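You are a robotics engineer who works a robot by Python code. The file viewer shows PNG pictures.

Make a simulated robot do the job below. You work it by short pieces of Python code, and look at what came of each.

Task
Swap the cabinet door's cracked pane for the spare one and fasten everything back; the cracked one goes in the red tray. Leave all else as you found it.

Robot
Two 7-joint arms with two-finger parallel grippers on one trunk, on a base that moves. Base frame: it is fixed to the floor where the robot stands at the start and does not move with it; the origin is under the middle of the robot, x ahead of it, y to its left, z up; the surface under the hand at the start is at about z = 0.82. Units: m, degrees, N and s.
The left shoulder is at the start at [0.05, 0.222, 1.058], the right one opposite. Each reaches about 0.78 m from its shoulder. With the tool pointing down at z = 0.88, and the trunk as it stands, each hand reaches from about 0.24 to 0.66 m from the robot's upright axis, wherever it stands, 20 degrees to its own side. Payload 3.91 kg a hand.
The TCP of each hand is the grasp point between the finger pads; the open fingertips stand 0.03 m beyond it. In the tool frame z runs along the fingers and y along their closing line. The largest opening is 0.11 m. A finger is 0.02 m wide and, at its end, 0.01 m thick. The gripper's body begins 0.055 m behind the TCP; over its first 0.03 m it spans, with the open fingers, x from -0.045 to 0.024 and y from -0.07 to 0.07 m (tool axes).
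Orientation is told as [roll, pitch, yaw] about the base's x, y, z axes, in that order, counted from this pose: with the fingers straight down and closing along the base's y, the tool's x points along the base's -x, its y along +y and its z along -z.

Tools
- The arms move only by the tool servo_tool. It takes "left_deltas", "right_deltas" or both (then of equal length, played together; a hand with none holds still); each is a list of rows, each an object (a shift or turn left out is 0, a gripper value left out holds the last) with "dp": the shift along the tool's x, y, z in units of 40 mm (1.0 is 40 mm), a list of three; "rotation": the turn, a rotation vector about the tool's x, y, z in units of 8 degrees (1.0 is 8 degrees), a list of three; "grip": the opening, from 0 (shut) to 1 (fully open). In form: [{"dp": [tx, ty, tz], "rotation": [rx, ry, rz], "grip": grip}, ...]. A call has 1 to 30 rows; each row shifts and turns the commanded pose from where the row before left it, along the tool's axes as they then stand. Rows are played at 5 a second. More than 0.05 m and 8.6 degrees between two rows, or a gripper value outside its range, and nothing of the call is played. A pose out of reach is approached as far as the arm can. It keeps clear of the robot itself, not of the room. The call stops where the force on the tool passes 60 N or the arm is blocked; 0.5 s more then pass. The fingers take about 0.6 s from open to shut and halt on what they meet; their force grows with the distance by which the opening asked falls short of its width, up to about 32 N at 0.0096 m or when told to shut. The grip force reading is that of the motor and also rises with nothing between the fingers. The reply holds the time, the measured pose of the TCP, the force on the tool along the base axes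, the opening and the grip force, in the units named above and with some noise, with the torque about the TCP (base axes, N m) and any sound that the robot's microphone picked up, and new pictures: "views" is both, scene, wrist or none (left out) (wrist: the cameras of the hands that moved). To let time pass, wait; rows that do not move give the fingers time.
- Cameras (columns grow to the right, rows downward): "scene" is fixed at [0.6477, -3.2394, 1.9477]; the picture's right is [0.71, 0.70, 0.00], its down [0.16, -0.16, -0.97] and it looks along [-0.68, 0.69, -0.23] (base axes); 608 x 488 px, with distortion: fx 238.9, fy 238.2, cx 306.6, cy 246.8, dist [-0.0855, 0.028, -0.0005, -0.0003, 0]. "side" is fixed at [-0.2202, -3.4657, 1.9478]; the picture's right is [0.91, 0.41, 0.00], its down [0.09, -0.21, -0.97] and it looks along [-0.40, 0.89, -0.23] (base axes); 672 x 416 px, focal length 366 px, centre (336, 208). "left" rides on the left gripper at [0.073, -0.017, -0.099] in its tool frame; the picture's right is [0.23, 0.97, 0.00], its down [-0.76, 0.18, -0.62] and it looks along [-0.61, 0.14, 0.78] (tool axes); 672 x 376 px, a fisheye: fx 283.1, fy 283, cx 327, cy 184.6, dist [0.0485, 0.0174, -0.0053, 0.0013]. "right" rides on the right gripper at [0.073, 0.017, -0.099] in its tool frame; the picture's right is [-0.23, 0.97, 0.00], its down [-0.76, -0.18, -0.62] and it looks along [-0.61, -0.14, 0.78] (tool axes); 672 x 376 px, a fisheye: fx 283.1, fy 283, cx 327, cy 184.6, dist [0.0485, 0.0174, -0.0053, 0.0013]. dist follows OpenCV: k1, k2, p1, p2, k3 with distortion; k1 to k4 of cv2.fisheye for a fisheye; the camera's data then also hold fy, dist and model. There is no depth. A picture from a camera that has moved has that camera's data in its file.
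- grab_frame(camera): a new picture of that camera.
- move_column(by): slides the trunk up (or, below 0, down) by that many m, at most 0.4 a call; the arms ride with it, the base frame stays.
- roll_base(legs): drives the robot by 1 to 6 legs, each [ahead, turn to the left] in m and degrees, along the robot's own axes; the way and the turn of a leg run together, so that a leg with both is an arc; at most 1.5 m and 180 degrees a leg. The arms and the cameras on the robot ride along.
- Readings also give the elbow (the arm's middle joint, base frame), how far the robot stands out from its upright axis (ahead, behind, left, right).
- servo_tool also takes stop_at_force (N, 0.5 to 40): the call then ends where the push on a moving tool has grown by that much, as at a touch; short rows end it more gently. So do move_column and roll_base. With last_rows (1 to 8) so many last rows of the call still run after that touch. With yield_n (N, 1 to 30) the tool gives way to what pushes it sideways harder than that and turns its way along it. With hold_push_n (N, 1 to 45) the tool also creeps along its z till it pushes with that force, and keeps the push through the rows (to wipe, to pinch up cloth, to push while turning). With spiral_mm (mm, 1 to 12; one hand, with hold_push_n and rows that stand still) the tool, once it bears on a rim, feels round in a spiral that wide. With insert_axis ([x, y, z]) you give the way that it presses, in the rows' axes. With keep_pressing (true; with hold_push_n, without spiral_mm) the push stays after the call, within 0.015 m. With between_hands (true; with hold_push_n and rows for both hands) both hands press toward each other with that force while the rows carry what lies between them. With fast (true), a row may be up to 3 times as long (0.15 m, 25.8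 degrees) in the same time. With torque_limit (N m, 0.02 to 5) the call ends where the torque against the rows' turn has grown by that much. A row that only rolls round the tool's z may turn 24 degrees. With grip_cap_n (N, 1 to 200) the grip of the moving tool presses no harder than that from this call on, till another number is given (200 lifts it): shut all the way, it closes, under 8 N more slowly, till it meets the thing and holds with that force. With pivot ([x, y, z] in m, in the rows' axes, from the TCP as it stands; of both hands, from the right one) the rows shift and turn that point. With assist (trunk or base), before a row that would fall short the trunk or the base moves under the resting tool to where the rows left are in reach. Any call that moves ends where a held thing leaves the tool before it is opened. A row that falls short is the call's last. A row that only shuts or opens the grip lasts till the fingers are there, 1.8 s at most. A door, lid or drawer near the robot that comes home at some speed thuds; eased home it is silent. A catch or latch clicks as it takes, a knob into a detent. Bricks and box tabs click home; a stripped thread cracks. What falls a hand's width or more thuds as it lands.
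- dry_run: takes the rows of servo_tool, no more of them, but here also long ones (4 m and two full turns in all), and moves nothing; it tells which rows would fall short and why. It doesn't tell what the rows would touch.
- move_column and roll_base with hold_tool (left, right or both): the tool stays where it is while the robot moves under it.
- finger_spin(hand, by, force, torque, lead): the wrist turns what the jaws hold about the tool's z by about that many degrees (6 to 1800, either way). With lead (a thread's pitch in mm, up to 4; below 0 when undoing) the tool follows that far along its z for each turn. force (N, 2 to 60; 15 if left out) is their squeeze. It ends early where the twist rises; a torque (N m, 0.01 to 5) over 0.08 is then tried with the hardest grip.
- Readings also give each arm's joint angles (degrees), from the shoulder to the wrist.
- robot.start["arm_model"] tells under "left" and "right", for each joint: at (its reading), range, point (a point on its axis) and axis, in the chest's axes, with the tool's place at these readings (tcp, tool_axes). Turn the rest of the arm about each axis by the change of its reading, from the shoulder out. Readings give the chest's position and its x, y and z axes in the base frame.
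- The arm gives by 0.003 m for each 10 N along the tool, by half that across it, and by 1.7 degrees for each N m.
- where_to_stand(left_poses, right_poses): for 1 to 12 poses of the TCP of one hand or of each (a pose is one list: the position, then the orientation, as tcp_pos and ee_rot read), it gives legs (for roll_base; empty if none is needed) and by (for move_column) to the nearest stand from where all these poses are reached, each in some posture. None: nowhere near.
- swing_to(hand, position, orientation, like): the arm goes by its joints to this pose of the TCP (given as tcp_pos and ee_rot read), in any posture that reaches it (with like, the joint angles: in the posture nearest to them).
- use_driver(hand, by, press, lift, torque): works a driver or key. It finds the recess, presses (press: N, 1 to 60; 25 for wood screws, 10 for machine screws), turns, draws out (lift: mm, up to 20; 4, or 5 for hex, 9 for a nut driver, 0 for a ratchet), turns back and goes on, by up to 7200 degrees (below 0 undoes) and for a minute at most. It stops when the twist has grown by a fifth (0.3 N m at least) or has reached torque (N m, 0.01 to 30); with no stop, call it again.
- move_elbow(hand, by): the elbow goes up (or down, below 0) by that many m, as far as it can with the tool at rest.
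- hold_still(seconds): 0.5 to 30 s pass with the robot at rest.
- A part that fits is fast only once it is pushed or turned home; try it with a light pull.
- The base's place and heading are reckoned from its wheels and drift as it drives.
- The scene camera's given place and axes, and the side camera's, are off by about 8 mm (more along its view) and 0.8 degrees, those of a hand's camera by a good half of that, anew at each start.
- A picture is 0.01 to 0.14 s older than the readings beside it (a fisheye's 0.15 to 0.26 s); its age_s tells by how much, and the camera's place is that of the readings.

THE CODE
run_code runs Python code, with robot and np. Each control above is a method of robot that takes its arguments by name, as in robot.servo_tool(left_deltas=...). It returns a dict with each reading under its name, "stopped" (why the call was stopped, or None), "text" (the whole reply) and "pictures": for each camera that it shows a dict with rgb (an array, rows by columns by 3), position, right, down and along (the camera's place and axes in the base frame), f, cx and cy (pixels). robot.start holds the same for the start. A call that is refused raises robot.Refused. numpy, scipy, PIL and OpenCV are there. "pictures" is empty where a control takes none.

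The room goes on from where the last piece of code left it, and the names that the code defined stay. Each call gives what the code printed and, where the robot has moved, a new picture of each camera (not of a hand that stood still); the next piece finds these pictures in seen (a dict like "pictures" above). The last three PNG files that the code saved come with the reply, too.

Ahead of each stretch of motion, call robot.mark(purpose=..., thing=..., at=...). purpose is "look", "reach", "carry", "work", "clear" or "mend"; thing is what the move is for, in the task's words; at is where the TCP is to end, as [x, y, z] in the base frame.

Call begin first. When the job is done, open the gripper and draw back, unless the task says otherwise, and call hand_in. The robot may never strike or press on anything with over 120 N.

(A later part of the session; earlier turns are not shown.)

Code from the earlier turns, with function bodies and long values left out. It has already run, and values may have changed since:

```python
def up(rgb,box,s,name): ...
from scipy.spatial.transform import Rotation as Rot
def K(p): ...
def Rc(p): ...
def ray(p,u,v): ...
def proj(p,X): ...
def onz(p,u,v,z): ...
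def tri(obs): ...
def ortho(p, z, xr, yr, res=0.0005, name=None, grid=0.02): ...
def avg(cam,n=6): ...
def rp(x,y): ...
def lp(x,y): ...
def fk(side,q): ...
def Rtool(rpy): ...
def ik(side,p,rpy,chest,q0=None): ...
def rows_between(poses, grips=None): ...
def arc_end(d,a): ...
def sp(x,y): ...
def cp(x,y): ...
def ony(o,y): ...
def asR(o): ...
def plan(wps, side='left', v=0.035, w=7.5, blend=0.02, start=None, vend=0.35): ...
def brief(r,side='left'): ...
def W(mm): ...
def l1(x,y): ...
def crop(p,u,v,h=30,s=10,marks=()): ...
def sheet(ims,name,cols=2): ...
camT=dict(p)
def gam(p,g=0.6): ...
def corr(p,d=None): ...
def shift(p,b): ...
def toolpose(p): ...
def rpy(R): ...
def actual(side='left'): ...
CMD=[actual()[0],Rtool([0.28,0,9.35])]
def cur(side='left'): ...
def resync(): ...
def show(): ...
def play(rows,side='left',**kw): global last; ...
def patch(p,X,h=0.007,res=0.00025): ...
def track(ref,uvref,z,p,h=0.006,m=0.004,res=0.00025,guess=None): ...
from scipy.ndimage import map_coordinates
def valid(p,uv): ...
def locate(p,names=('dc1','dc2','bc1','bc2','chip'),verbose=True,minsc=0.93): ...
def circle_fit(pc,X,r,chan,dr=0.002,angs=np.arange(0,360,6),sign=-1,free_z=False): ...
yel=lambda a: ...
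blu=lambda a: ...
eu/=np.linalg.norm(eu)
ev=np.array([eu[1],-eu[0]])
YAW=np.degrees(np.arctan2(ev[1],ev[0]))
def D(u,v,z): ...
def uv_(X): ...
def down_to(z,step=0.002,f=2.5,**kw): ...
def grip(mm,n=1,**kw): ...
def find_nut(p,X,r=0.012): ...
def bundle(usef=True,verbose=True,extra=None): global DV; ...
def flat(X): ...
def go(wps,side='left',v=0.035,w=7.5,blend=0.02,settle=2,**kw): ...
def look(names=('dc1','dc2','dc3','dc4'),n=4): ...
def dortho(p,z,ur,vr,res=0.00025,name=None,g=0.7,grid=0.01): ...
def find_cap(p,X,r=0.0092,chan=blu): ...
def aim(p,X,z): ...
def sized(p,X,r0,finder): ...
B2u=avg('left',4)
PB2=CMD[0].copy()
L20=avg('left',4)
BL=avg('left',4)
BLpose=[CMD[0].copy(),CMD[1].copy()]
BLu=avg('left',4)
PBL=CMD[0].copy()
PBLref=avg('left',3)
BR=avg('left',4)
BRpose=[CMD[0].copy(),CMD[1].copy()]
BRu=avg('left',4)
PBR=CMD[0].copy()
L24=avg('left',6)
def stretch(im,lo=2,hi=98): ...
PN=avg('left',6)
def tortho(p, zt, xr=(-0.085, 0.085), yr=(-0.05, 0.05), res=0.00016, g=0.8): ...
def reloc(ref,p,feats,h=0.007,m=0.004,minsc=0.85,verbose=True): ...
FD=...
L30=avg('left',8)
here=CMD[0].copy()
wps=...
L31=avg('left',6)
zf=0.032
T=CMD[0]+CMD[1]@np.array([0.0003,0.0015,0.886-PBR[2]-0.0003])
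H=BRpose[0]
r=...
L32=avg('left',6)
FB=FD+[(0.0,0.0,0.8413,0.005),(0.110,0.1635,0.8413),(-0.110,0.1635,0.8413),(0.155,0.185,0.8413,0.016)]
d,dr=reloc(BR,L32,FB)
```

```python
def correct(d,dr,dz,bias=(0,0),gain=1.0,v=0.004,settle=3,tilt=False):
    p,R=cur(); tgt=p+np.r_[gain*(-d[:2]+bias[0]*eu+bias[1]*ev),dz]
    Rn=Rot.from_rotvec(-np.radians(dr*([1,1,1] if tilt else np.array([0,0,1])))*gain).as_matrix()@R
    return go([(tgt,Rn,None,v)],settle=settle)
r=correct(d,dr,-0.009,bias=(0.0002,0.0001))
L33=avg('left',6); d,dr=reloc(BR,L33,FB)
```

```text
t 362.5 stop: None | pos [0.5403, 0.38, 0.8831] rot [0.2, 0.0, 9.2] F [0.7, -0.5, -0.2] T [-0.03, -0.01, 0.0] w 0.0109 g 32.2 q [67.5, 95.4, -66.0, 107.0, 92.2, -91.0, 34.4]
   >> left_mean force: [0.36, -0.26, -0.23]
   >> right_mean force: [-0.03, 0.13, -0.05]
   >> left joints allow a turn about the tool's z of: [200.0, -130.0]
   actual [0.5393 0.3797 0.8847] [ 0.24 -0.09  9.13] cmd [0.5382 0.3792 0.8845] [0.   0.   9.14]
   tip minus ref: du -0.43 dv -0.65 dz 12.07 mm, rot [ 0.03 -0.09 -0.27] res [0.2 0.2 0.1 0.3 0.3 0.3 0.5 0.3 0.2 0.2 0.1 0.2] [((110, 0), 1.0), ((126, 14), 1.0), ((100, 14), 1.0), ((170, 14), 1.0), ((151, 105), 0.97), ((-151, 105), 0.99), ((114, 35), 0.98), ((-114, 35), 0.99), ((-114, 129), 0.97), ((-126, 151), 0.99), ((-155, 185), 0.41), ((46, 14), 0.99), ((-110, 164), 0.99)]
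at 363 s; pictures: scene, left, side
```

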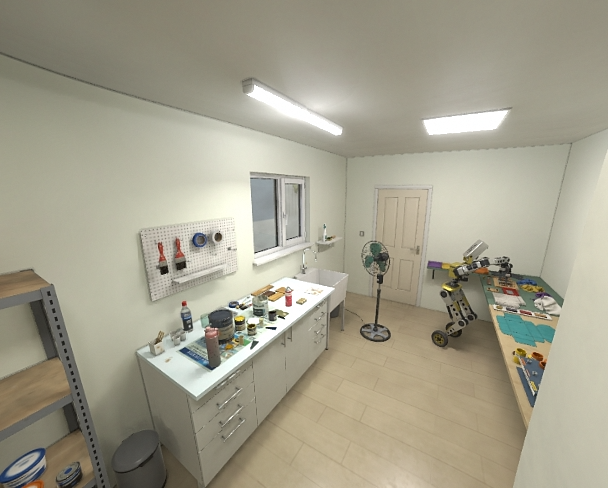

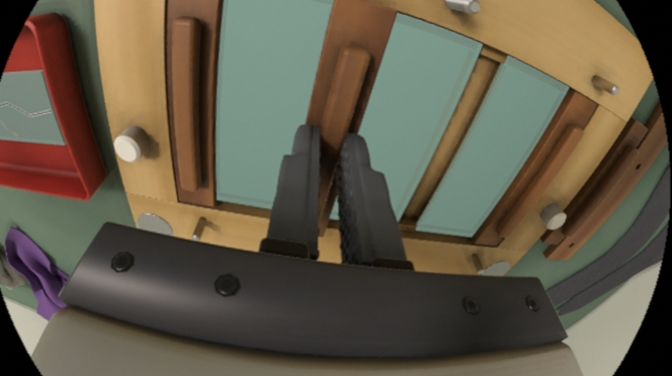

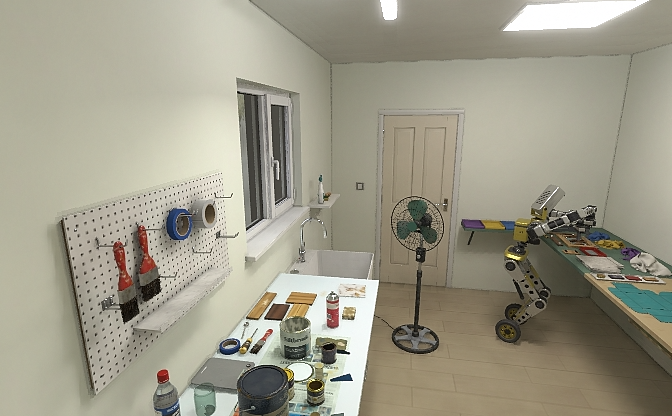

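```python
def seat(d,dr,depth,bias=(0,0),gain=0.55,step=0.0015,f=3):
    p,R=cur(); lat=gain*(-d[:2]+bias[0]*eu+bias[1]*ev); rv=-np.radians([0,0,dr[2]])*gain
    n=int(np.ceil(depth/step)); Rn=Rot.from_rotvec(rv).as_matrix()@R
    rows=[{'dp':(R.T@np.r_[lat,-step*.5]/0.04).tolist(),'rotation':(np.degrees(R.T@rv)/8).tolist()}]+[{'dp':(Rn.T@np.array([0,0,-step])/0.04).tolist()} for i in range(n)]
    r=play(rows,stop_at_force=f)
    if r['stopped']: CMD[0]=np.r_[p[:2]+lat,0.5*(CMD[0][2]+r['left_tcp_pos'][2])]; CMD[1]=Rn
    return r
r=seat(d,dr,0.0145,bias=(0.0002,0.0002))
L34=avg('left',6); d,dr=reloc(BR,L34,FB)
sheet([tortho(BR,zf,yr=(-0.05,0.05)),tortho(L34,zf,yr=(-0.05,0.05))],'b.png',2)
```

```text
t 364.4 stop: stopped in row 7 (left hand): the force on the tool changed by as much as was asked; the commanded pose now lies on the row's line, as far along as the tool got | pos [0.5413, 0.3801, 0.8785] rot [0.2, 0.0, 9.2] F [-0.3, -0.5, 1.2] T [-0.03, 0.05, 0.04] w 0.0109 g 32.4 q [67.0, 95.4, -66.4, 106.9, 92.0, -90.2, 34.4]
   >> left joints allow a turn about the tool's z of: [200.0, -130.0]
   >> stopped in row 7 (left hand): the force on the tool changed by as much as was asked; the commanded pose now lies on the row's line, as far along as the tool got
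   actual [0.5395 0.3795 0.8808] [ 0.26 -0.02  9.1 ] cmd [0.5395 0.3795 0.8808] [ 0.26 -0.02  9.1 ]
   tip minus ref: du -0.48 dv -0.63 dz 7.24 mm, rot [ 0.02  0.   -0.28] res [0.1 0.2 0.2 0.2 0.1 0.2 0.3 0.3 0.1 0.3 0.1 0.1] [((110, 0), 1.0), ((126, 14), 0.99), ((100, 14), 1.0), ((170, 14), 1.0), ((151, 105), 0.98), ((-151, 105), 0.99), ((114, 35), 0.98), ((-114, 35), 0.99), ((-114, 129), 0.98), ((-126, 151), 0.98), ((-155, 185), 0.58), ((46, 14), 1.0), ((-110, 164), 0.99)]
at 364 s; pictures: scene, left, side, b.png
```

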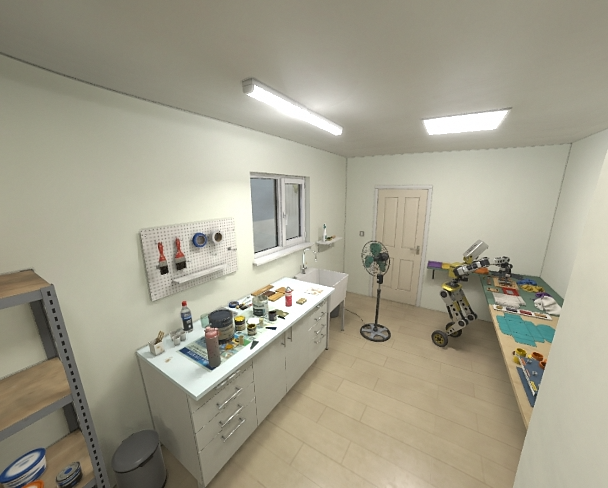

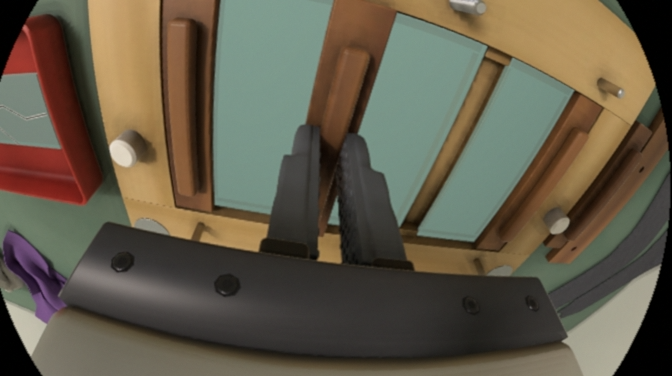

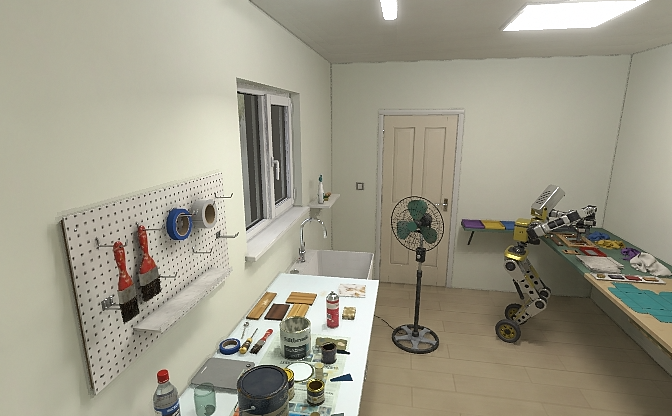

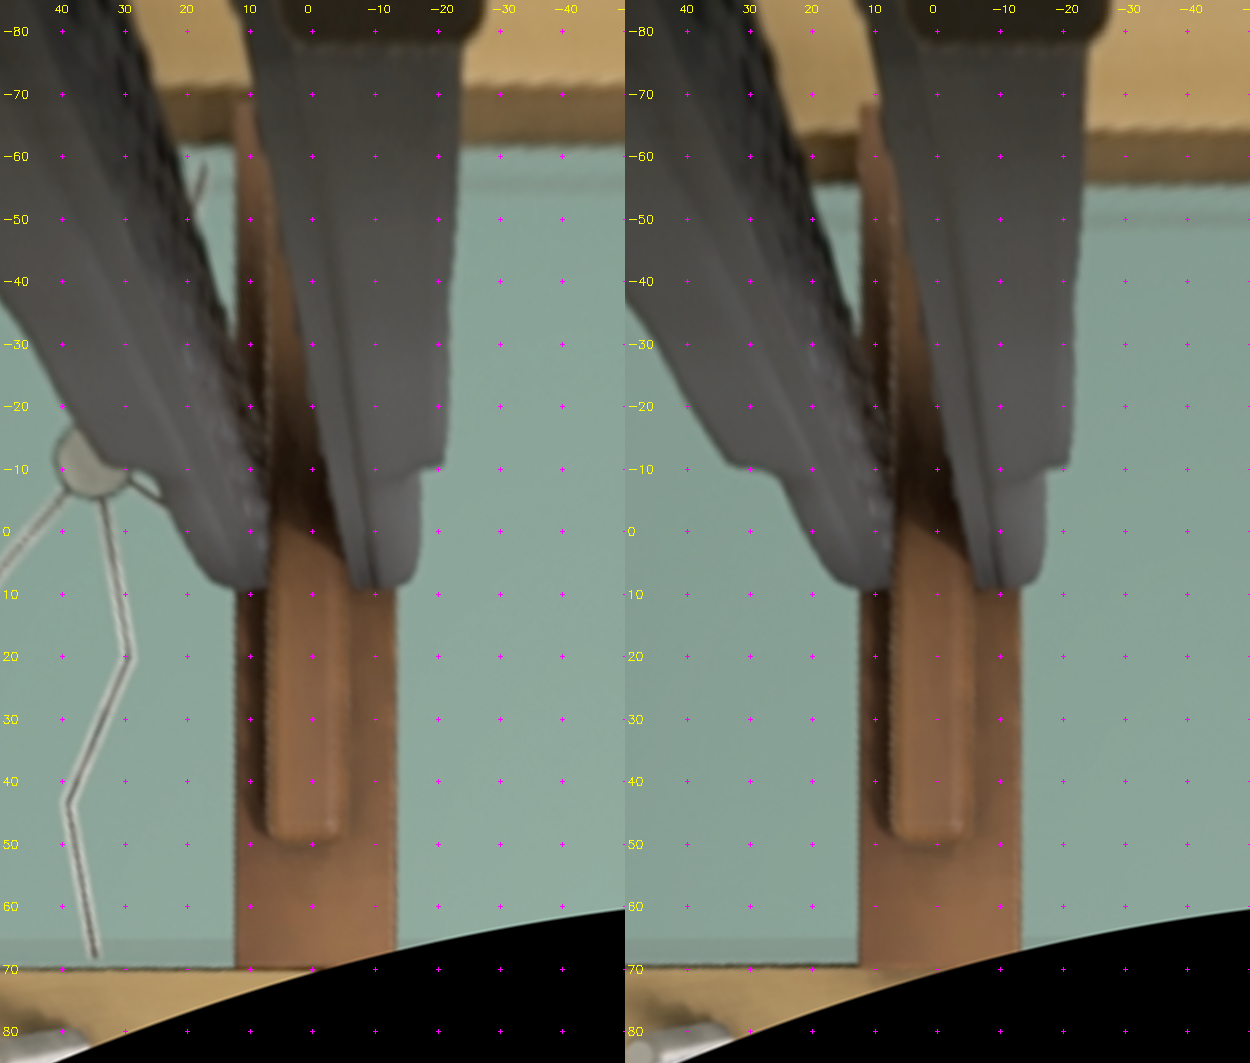

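```python
robot.mark(purpose='mend',thing="seat the right glazing bead",at=H.tolist())
p,R=cur()
r=go([(p+np.r_[0.0009*ev+0.0004*eu,0.0003],Rot.from_euler('z',0.1,degrees=True).as_matrix()@R)],settle=2)
L35=avg('left',6); d,dr=reloc(BR,L35,FB)
if 0.0<d[:2]@ev<0.0013:
    r=seat(d*0,dr*0,0.0095)
    L35=avg('left',6); d,dr=reloc(BR,L35,FB)
sheet([tortho(BR,zf,yr=(-0.05,0.05)),tortho(L35,zf,yr=(-0.05,0.05))],'b.png',2)
```

```text
t 365.0 stop: None | pos [0.5412, 0.3811, 0.8789] rot [0.1, 0.1, 9.7] F [-0.4, -0.1, -0.3] T [-0.02, -0.02, 0.01] w 0.0109 g 31.9 q [67.0, 95.3, -66.4, 106.7, 92.0, -90.2, 34.8]
   >> left_mean force: [-0.18, -0.25, -0.69]
   >> right_mean force: [0.16, -0.14, -0.2]
   >> left joints allow a turn about the tool's z of: [200.0, -130.0]
   actual [0.5402 0.3805 0.8789] [0.26 0.04 9.7 ] cmd [0.5395 0.3802 0.88  ] [0.   0.   9.39]
   tip minus ref: du 0.28 dv 0.21 dz 7.16 mm, rot [0.   0.03 0.3 ] res [0.1 0.1 0.1 0.2 0.1 0.1 0.5 0.2 0.2 0.2 0.1 0.2] [((110, 0), 1.0), ((126, 14), 1.0), ((100, 14), 1.0), ((170, 14), 1.0), ((151, 105), 0.98), ((-151, 105), 0.99), ((114, 35), 0.98), ((-114, 35), 0.99), ((-114, 129), 0.98), ((-126, 151), 0.99), ((-155, 185), 0.61), ((46, 14), 0.99), ((-110, 164), 0.99)]
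t 367.2 stop: stopped in row 8 (left hand): the force on the tool changed by as much as was asked; the commanded pose now lies on the row's line, as far along as the tool got | pos [0.5414, 0.3804, 0.8724] rot [0.1, 0.0, 9.7] F [0.0, 0.2, 0.6] T [-0.01, -0.03, 0.0] w 0.0109 g 32.1 q [66.1, 95.3, -67.1, 106.8, 91.6, -88.7, 34.8]
   >> left joints allow a turn about the tool's z of: [200.0, -130.0]
   >> stopped in row 8 (left hand): the force on the tool changed by as much as was asked; the commanded pose now lies on the row's line, as far along as the tool got
   actual [0.5399 0.3802 0.8721] [0.21 0.03 9.72] cmd [0.5399 0.3802 0.8721] [0.21 0.03 9.72]
   tip minus ref: du -0.05 dv 0.39 dz -0.33 mm, rot [-0.03  0.01  0.27] res [0.  0.  0.3 0.1 0.2 0.  0.2 0.3 0.1 0.1 1.1 0.1 0.1] [((110, 0), 1.0), ((126, 14), 1.0), ((100, 14), 1.0), ((170, 14), 1.0), ((151, 105), 1.0), ((-151, 105), 1.0), ((114, 35), 0.99), ((-114, 35), 1.0), ((-114, 129), 0.99), ((-126, 151), 0.99), ((-155, 185), 0.99), ((46, 14), 1.0), ((-110, 164), 0.99)]
at 367 s; pictures: scene, left, side, b.png
```

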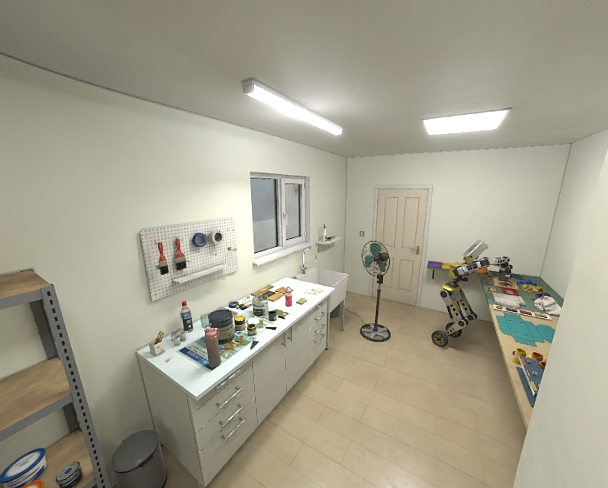

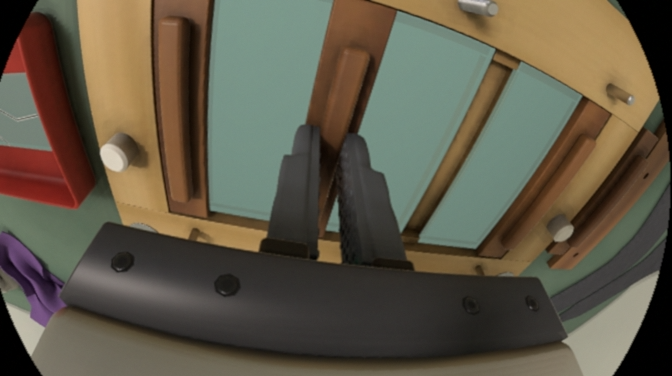

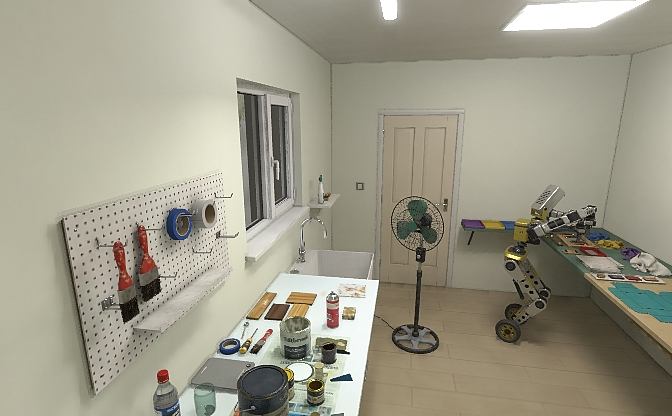

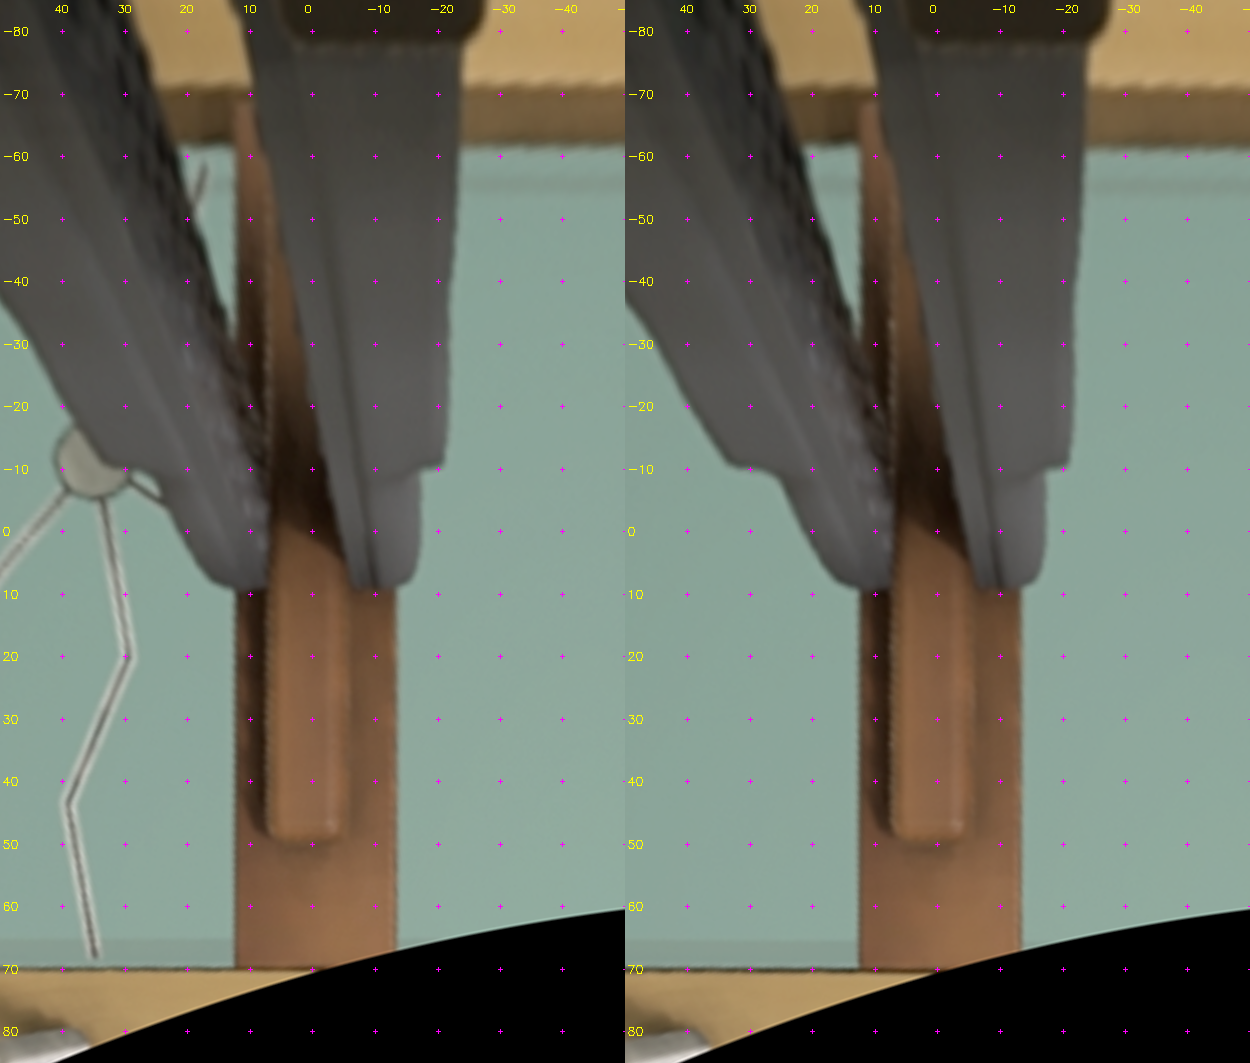

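```python
robot.mark(purpose='clear',thing="the right glazing bead",at=CMD[0].tolist())
r=grip(23)
here=CMD[0].copy()
robot.mark(purpose='reach',thing="the left glazing bead",at=PBL.tolist())
r=go([(here+[0,0,0.04],YAW),(np.r_[PBL[:2],0.915],YAW),(np.r_[PBL[:2],0.887],YAW,None,0.02)],settle=3)
L36=avg('left',6)
sheet([tortho(BLu,zf,yr=(-0.03,0.03)),tortho(PBLref,zf,yr=(-0.03,0.03)),tortho(L36,zf+0.887-PBL[2],yr=(-0.03,0.03))],'b.png',3)
```

```text
t 367.8 stop: None | pos [0.5414, 0.3804, 0.8724] rot [0.1, 0.0, 9.7] F [0.0, 0.2, 0.4] T [0.04, -0.04, 0.0] w 0.0227 g 0.1 q [66.1, 95.3, -67.1, 106.8, 91.6, -88.7, 34.8]
   >> left_mean force: [-0.5, -0.49, 0.08]
   >> right_mean force: [-0.14, 0.09, 0.05]
   >> left joints allow a turn about the tool's z of: [200.0, -130.0]
   actual [0.5399 0.3802 0.872 ] [0.22 0.03 9.72] cmd [0.5395 0.3802 0.8723] [0.   0.   9.39]
t 370.6 stop: None | pos [0.4931, 0.6163, 0.8861] rot [0.0, 0.1, 9.6] F [-0.1, 0.2, -0.3] T [0.0, -0.03, 0.01] w 0.0227 g 0.1 q [64.0, 103.5, -69.7, 67.2, 97.3, -87.6, -12.6]
   >> left_mean force: [0.48, -0.38, 0.05]
   >> right_mean force: [0.34, 0.21, -0.08]
   >> left joints allow a turn about the tool's z of: [160.0, -180.0]
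   actual [0.4915 0.6164 0.8867] [0.19 0.06 9.61] cmd [0.4929 0.6152 0.887 ] [0.   0.   9.36]
at 371 s; pictures: scene, left, side, b.png
```

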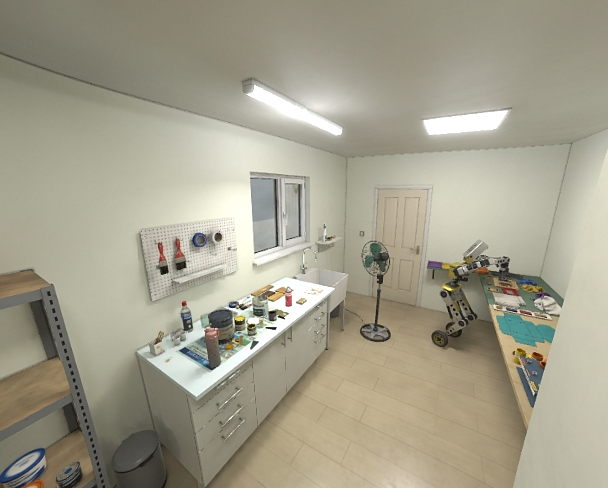

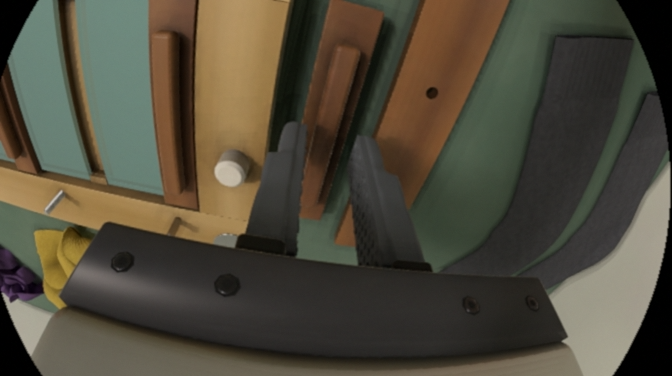

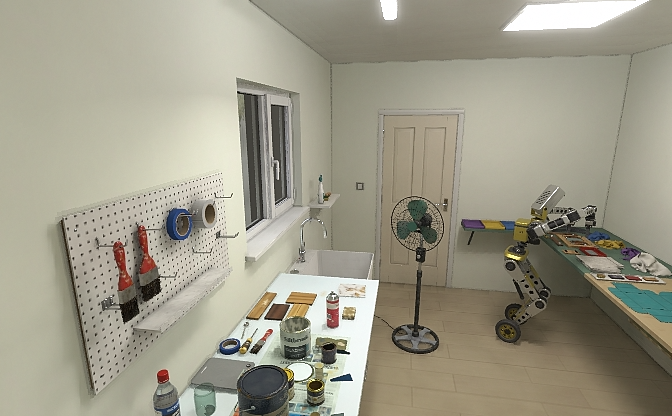

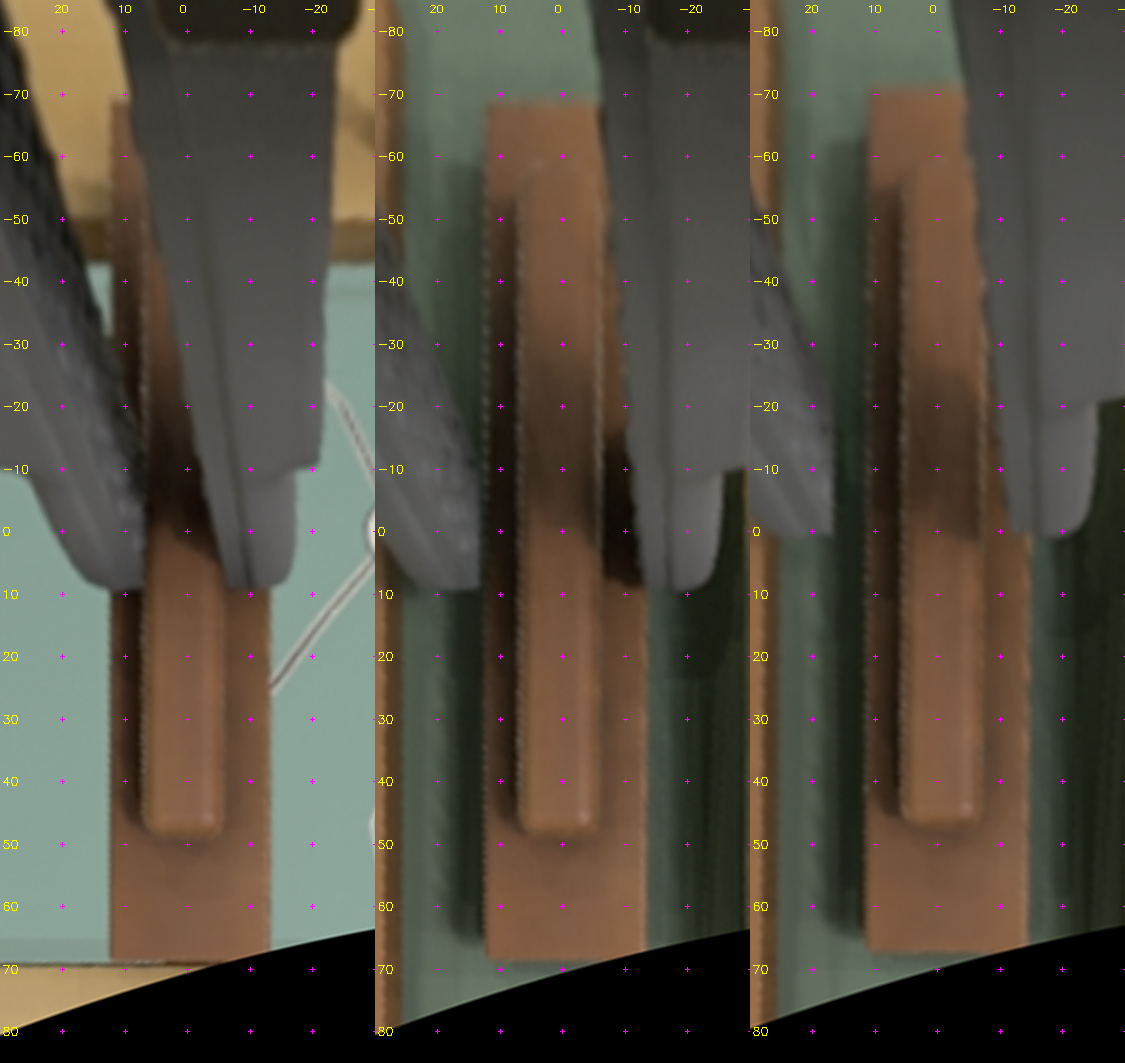

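```python
T=CMD[0]+CMD[1]@np.array([-0.001,-0.0009,0.887-PBL[2]])
r=go([(T,YAW,W(21),0.008)],settle=0)
r=grip(0,1)
H=BLpose[0]
robot.mark(purpose='carry',thing="the left glazing bead",at=H.tolist())
r=go([(T+[0,0,0.012],YAW,None,0.012),(T+[0,0,0.056],YAW),(np.r_[H[:2],0.926],YAW),(np.r_[H[:2],0.886],YAW,None,0.012)],settle=3)
L37=avg('left',6)
d,dr=reloc(BL,L37,FB)
sheet([tortho(BL,zf,yr=(-0.05,0.05)),tortho(L37,zf,yr=(-0.05,0.05))],'b.png',2)
```

```text
t 371.9 stop: None | pos [0.4947, 0.6148, 0.8688] rot [0.0, 0.1, 9.7] F [-0.3, -0.6, 0.1] T [-0.01, 0.0, 0.01] w 0.0208 g 0.1 q [63.3, 103.0, -72.4, 67.3, 98.6, -84.4, -12.4]
   >> left joints allow a turn about the tool's z of: [160.0, -180.0]
   actual [0.493  0.6135 0.8694] [0.13 0.18 9.63] cmd [0.4941 0.6145 0.8697] [0.   0.   9.36]
t 372.4 stop: None | pos [0.4946, 0.6148, 0.8687] rot [0.0, 0.1, 9.7] F [0.5, 0.1, -0.3] T [0.02, -0.05, 0.0] w 0.011 g 32.0 q [63.3, 103.0, -72.5, 67.4, 98.6, -84.4, -12.3]
   >> left_mean force: [0.2, -0.12, -0.14]
   >> right_mean force: [0.16, 0.24, 0.04]
   >> left joints allow a turn about the tool's z of: [160.0, -180.0]
   actual [0.4929 0.6135 0.8693] [0.13 0.17 9.63] cmd [0.4941 0.6145 0.8697] [0.   0.   9.36]
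t 375.5 stop: None | pos [0.5264, 0.455, 0.8848] rot [0.0, 0.1, 9.7] F [-0.6, -0.4, -0.5] T [-0.01, 0.06, -0.01] w 0.011 g 31.9 q [66.2, 101.9, -67.9, 98.6, 94.4, -88.1, 20.4]
   >> left_mean force: [0.14, 0.06, -0.2]
   >> right_mean force: [-0.13, -0.26, -0.23]
   >> left joints allow a turn about the tool's z of: [190.0, -150.0]
   actual [0.5257 0.4548 0.8847] [0.17 0.   9.62] cmd [0.5261 0.4545 0.886 ] [0.   0.   9.36]
   tip minus ref: du 0.02 dv -0.61 dz 12.52 mm, rot [ 0.07 -0.24  0.23] res [0.4 0.3 0.2 0.2 0.1 0.1 0.4 1.  0.1 0.  0.3 0.1] [((110, 0), 0.99), ((126, 14), 0.99), ((100, 14), 0.99), ((170, 14), 1.0), ((151, 105), 0.99), ((-151, 105), 0.99), ((114, 35), 0.94), ((-114, 35), 0.74), ((-114, 129), 0.99), ((-126, 151), 0.99), ((-155, 185), 0.99), ((46, 14), 0.87), ((-110, 164), 0.99)]
at 376 s; pictures: scene, left, side, b.png
```

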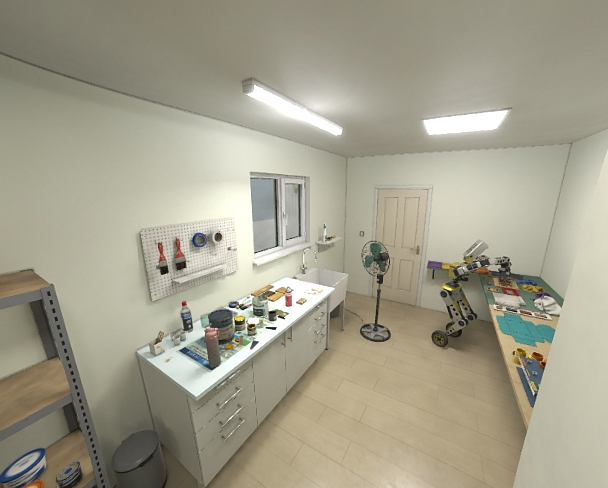

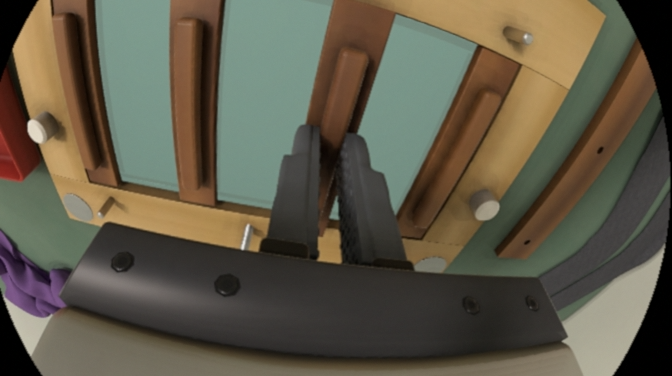

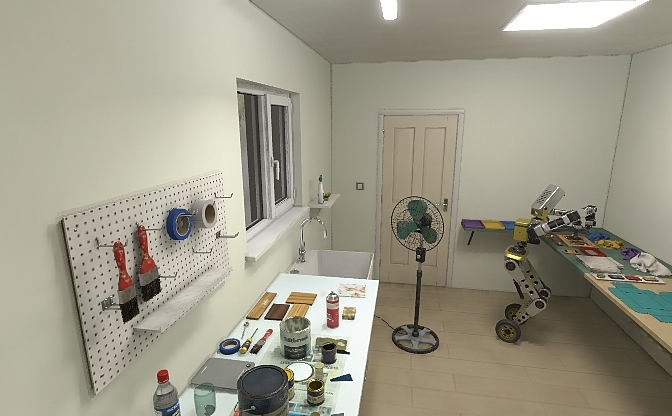

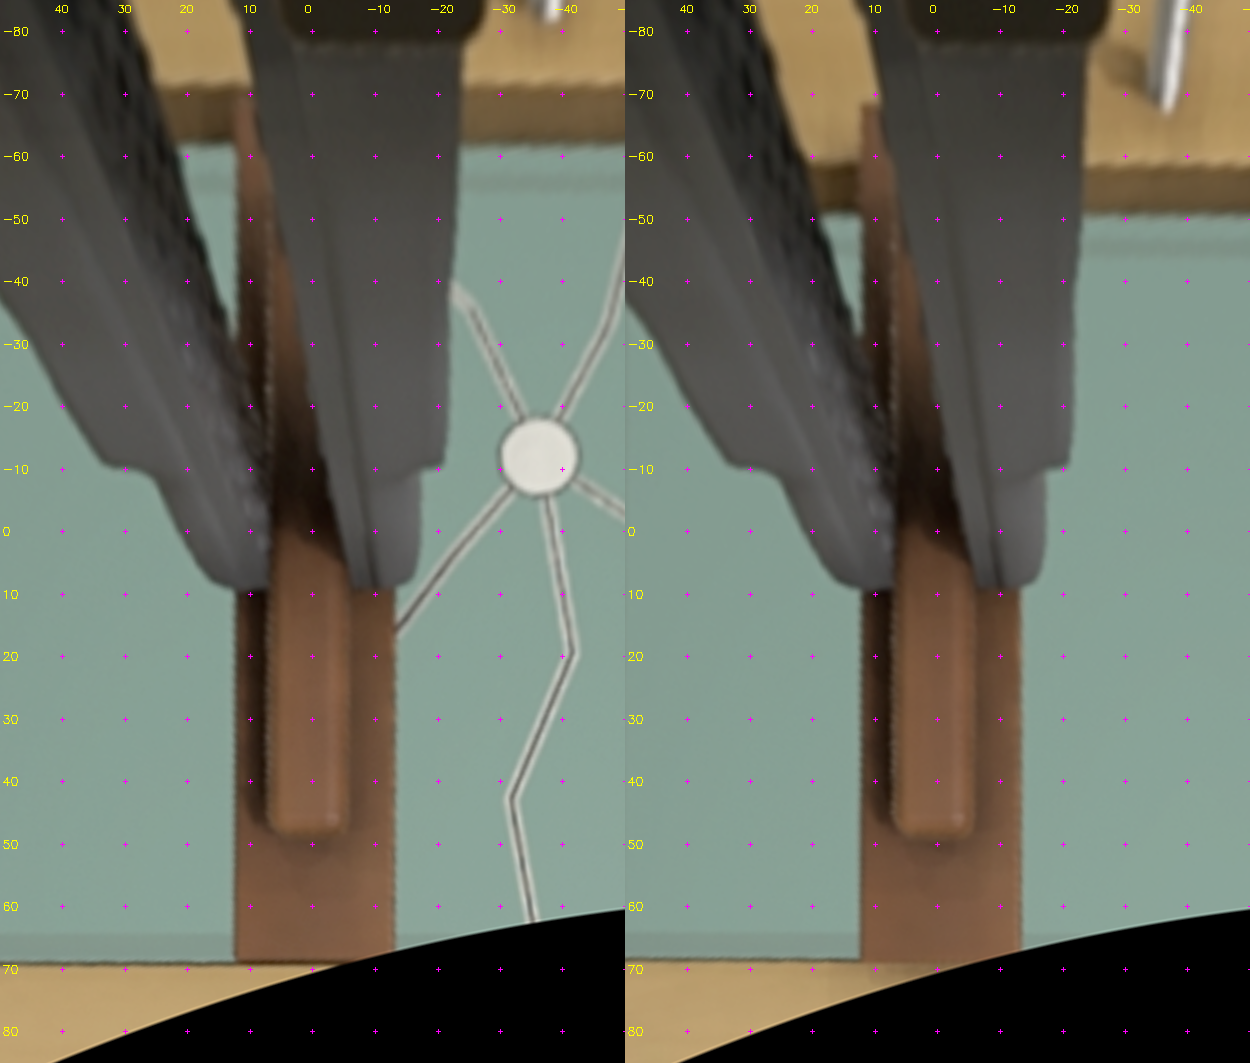

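```python
p,R=cur()
r=go([(p+np.r_[0.001*ev+0.0001*eu,-0.0025],R)],settle=2)
L38=avg('left',6); d,dr=reloc(BL,L38,FB)
if 0.15e-3<d[:2]@ev<0.0013:
    r=seat(d*0,dr*0,0.012)
    L38=avg('left',6); d,dr=reloc(BL,L38,FB)
sheet([tortho(BL,zf,yr=(-0.05,0.05)),tortho(L38,zf,yr=(-0.05,0.05))],'b.png',2)
```

```text
t 376.2 stop: None | pos [0.5286, 0.4557, 0.8823] rot [0.0, 0.1, 9.7] F [-1.0, -0.6, -0.5] T [-0.02, 0.02, 0.03] w 0.011 g 32.0 q [66.0, 101.7, -68.2, 98.1, 94.3, -87.7, 20.1]
   >> left_mean force: [0.01, 0.11, -0.12]
   >> right_mean force: [0.29, -0.15, 0.01]
   >> left joints allow a turn about the tool's z of: [190.0, -150.0]
   actual [0.5266 0.4553 0.8838] [0.12 0.02 9.7 ] cmd [0.5271 0.4547 0.8835] [0.   0.   9.36]
   tip minus ref: du 0.57 dv 0.67 dz 9.54 mm, rot [ 0.   -0.23  0.23] res [0.3 0.2 0.1 0.1 0.1 0.1 0.5 0.7 0.1 0.1 0.2] [((110, 0), 0.99), ((126, 14), 1.0), ((100, 14), 1.0), ((170, 14), 1.0), ((151, 105), 0.99), ((-151, 105), 0.99), ((114, 35), 0.93), ((-114, 35), 0.76), ((-114, 129), 0.99), ((-126, 151), 0.99), ((-155, 185), 0.98), ((46, 14), 0.82), ((-110, 164), 0.99)]
t 378.7 stop: stopped in row 9 (left hand): the force on the tool changed by as much as was asked; the commanded pose now lies on the row's line, as far along as the tool got | pos [0.5295, 0.4558, 0.8722] rot [0.0, 0.0, 9.7] F [-0.6, 0.7, 0.0] T [-0.03, -0.04, -0.03] w 0.011 g 31.8 q [65.2, 101.6, -69.3, 98.1, 94.2, -85.6, 20.1]
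   >> left joints allow a turn about the tool's z of: [190.0, -150.0]
   >> stopped in row 9 (left hand): the force on the tool changed by as much as was asked; the commanded pose now lies on the row's line, as far along as the tool got
   actual [0.5277 0.4549 0.8714] [ 0.08 -0.05  9.59] cmd [0.5277 0.4549 0.8714] [ 0.08 -0.05  9.59]
   tip minus ref: du 0.99 dv 1.23 dz -0.27 mm, rot [-0.04 -0.3   0.15] res [0.1 0.1 0.2 0.1 0.2 0.1 0.1 4.7 0.1 0.1 0.1 0.1] [((110, 0), 0.99), ((126, 14), 0.99), ((100, 14), 0.99), ((170, 14), 1.0), ((151, 105), 1.0), ((-151, 105), 1.0), ((114, 35), 0.99), ((-114, 35), 0.91), ((-114, 129), 1.0), ((-126, 151), 0.99), ((-155, 185), 0.99), ((46, 14), 0.71), ((-110, 164), 0.99)]
at 379 s; pictures: scene, left, side, b.png
```

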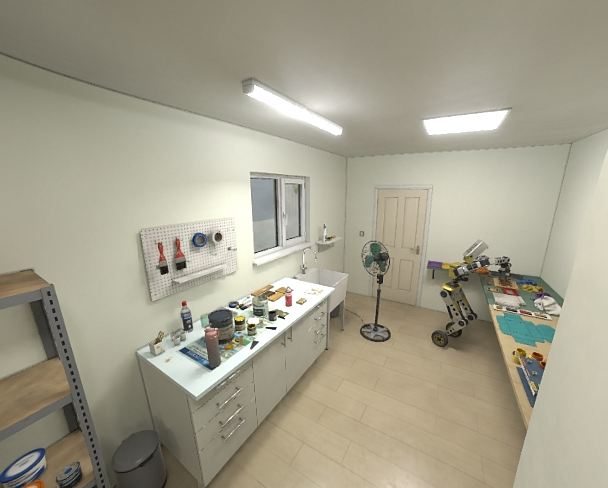

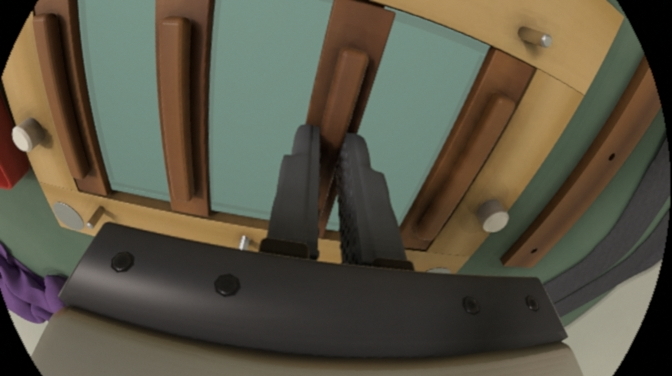

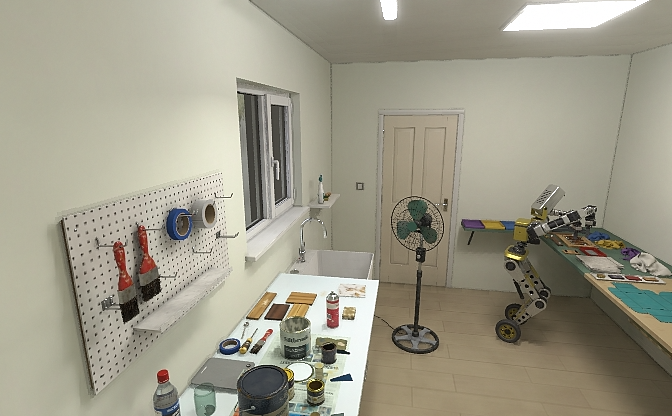

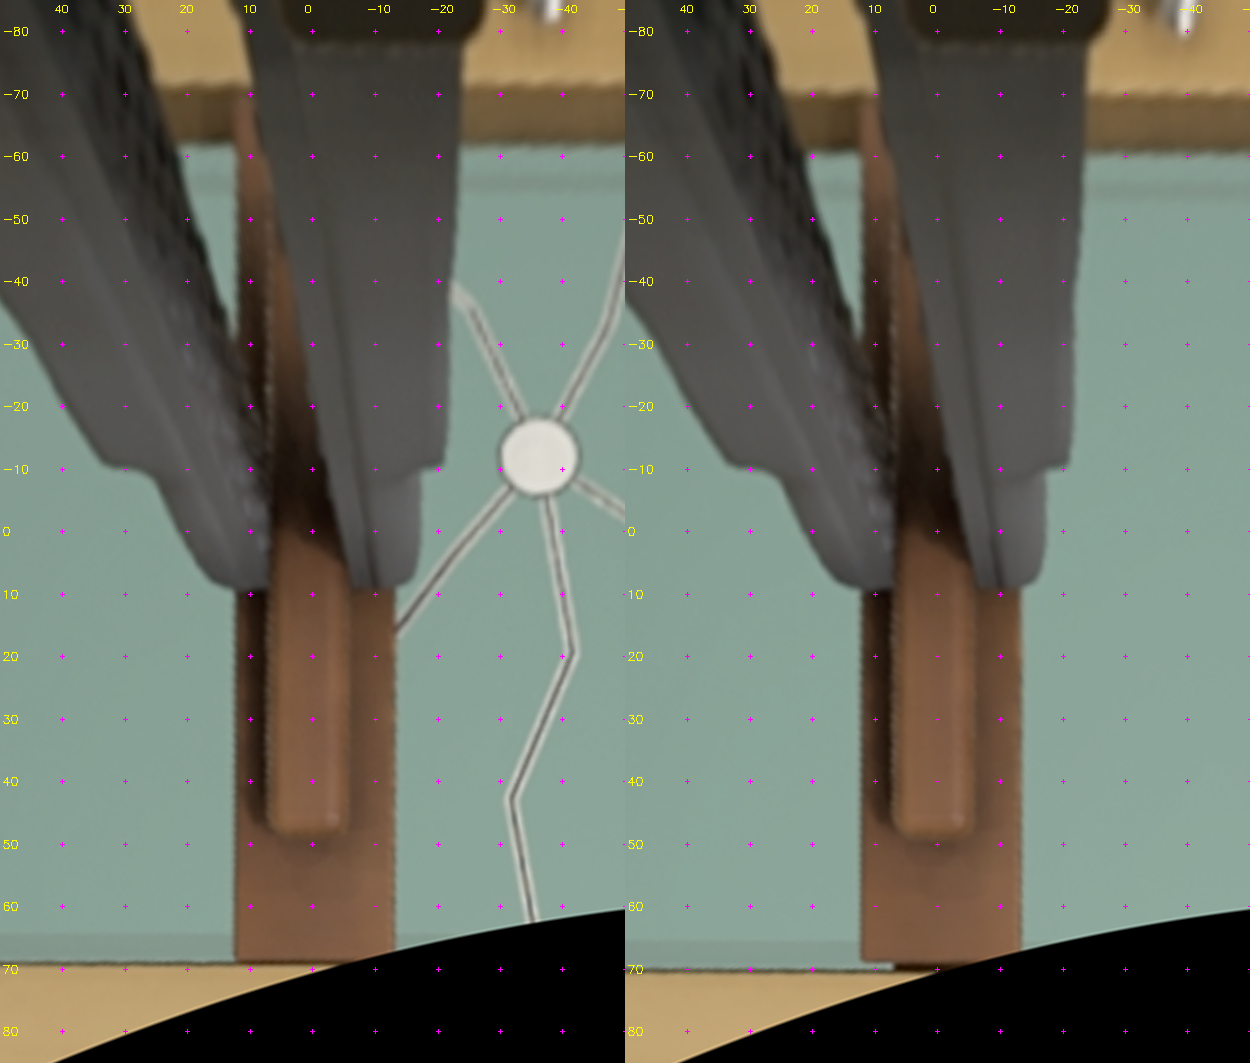

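```python
robot.mark(purpose='clear',thing="the left glazing bead",at=CMD[0].tolist())
r=grip(23)
here=CMD[0].copy()
robot.mark(purpose='reach',thing="the far clamp bar",at=PB2.tolist())
r=go([(here+[0,0,0.04],YAW),(np.r_[PB2[:2],0.912],YAW,W(57)),(np.r_[PB2[:2],0.870],YAW,None,0.02)],settle=3)
L39=avg('left',6)
zb=0.0225
gray=lambda a:a.mean(-1)
def tcam(p): 
    c=corr(camT); c['rgb']=p['rgb']; return c
def hole(p,zt,g=(0,0)):
    c=tcam(p); X=np.array([g[0],g[1],zt])
    for dr in (0.0028,0.0015,0.001):
        s,e=circle_fit(c,X,0.0033,lambda a:a[...,0],dr=dr,sign=1); X=np.array([s[0],s[1],zt])
    return s,e
def bar_edges(p,zt,xs=np.arange(-0.05,0.062,0.004),w=0.022):
    c=tcam(p); img=p['rgb'].astype(float); img=(img[...,0]-img[...,1])/(img[...,0]+img[...,1]+20); out=[]
    for s in (1,-1):
        E=[]
        for x in xs:
            if -0.06<x<0.014: continue
            ys=s*np.linspace(w-0.003,w+0.003,61); uv=proj(c,np.stack([np.full(61,x),ys,np.full(61,zt)],1))
            g=-np.gradient(map_coordinates(img,[uv[:,1],uv[:,0]],order=3)); k=g.argmax(); ww=np.clip(g-.5*g[k],0,None)*(abs(np.arange(61)-k)<8); E.append((x,(ww*ys).sum()/ww.sum()))
        E=np.array(E); out.append(np.polyfit(E[:,0],E[:,1],1))
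    return np.array(out)
for n,p,z in (('B2u',B2u,zb),('L20',L20,zb),('now',L39,zb+0.870-PB2[2])):
    s,e=hole(p,z); be=bar_edges(p,z); print(n,(s*1000).round(2),round(e*1000,3),'edges y0',(be[:,1]*1000).round(2),'deg',np.degrees(be[:,0]).round(2))
sheet([tortho(B2u,zb,yr=(-0.04,0.04)),tortho(L39,zb+0.870-PB2[2],yr=(-0.04,0.04))],'b.png',2)
```

```text
t 379.2 stop: None | pos [0.5295, 0.4557, 0.8722] rot [0.0, 0.0, 9.7] F [-0.5, -0.1, 0.2] T [0.01, 0.0, 0.02] w 0.023 g 0.0 q [65.2, 101.6, -69.4, 98.2, 94.2, -85.6, 20.2]
   >> left_mean force: [-0.29, -0.14, 0.2]
   >> right_mean force: [-0.15, -0.22, -0.24]
   >> left joints allow a turn about the tool's z of: [190.0, -150.0]
   actual [0.5276 0.4549 0.8713] [ 0.08 -0.05  9.59] cmd [0.5271 0.4547 0.8718] [0.   0.   9.36]
t 382.1 stop: None | pos [0.45, 0.6629, 0.8703] rot [-0.1, 0.0, 9.5] F [0.0, 0.1, 0.1] T [-0.01, -0.04, 0.01] w 0.0572 g 0.1 q [64.9, 105.8, -77.5, 59.3, 101.8, -83.5, -23.8]
   >> left_mean force: [-0.25, -0.15, -0.25]
   >> right_mean force: [-0.11, -0.3, 0.13]
   >> left joints allow a turn about the tool's z of: [150.0, -190.0]
   actual [0.4499 0.6616 0.871 ] [-0.12 -0.    9.46] cmd [0.4498 0.6618 0.87  ] [0.   0.   9.36]
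B2u [ 0.   -0.22  3.56] 0.052 edges y0 [ 21.1  -23.06] deg [1.78 0.29]
L20 [-0.07 -0.23  3.51] 0.05 edges y0 [ 22.45 -22.67] deg [-0.02  0.2 ]
now [-0.38 -0.07  3.47] 0.036 edges y0 [ 22.88 -22.35] deg [0.14 0.12]
at 382 s; pictures: scene, left, side, b.png
```

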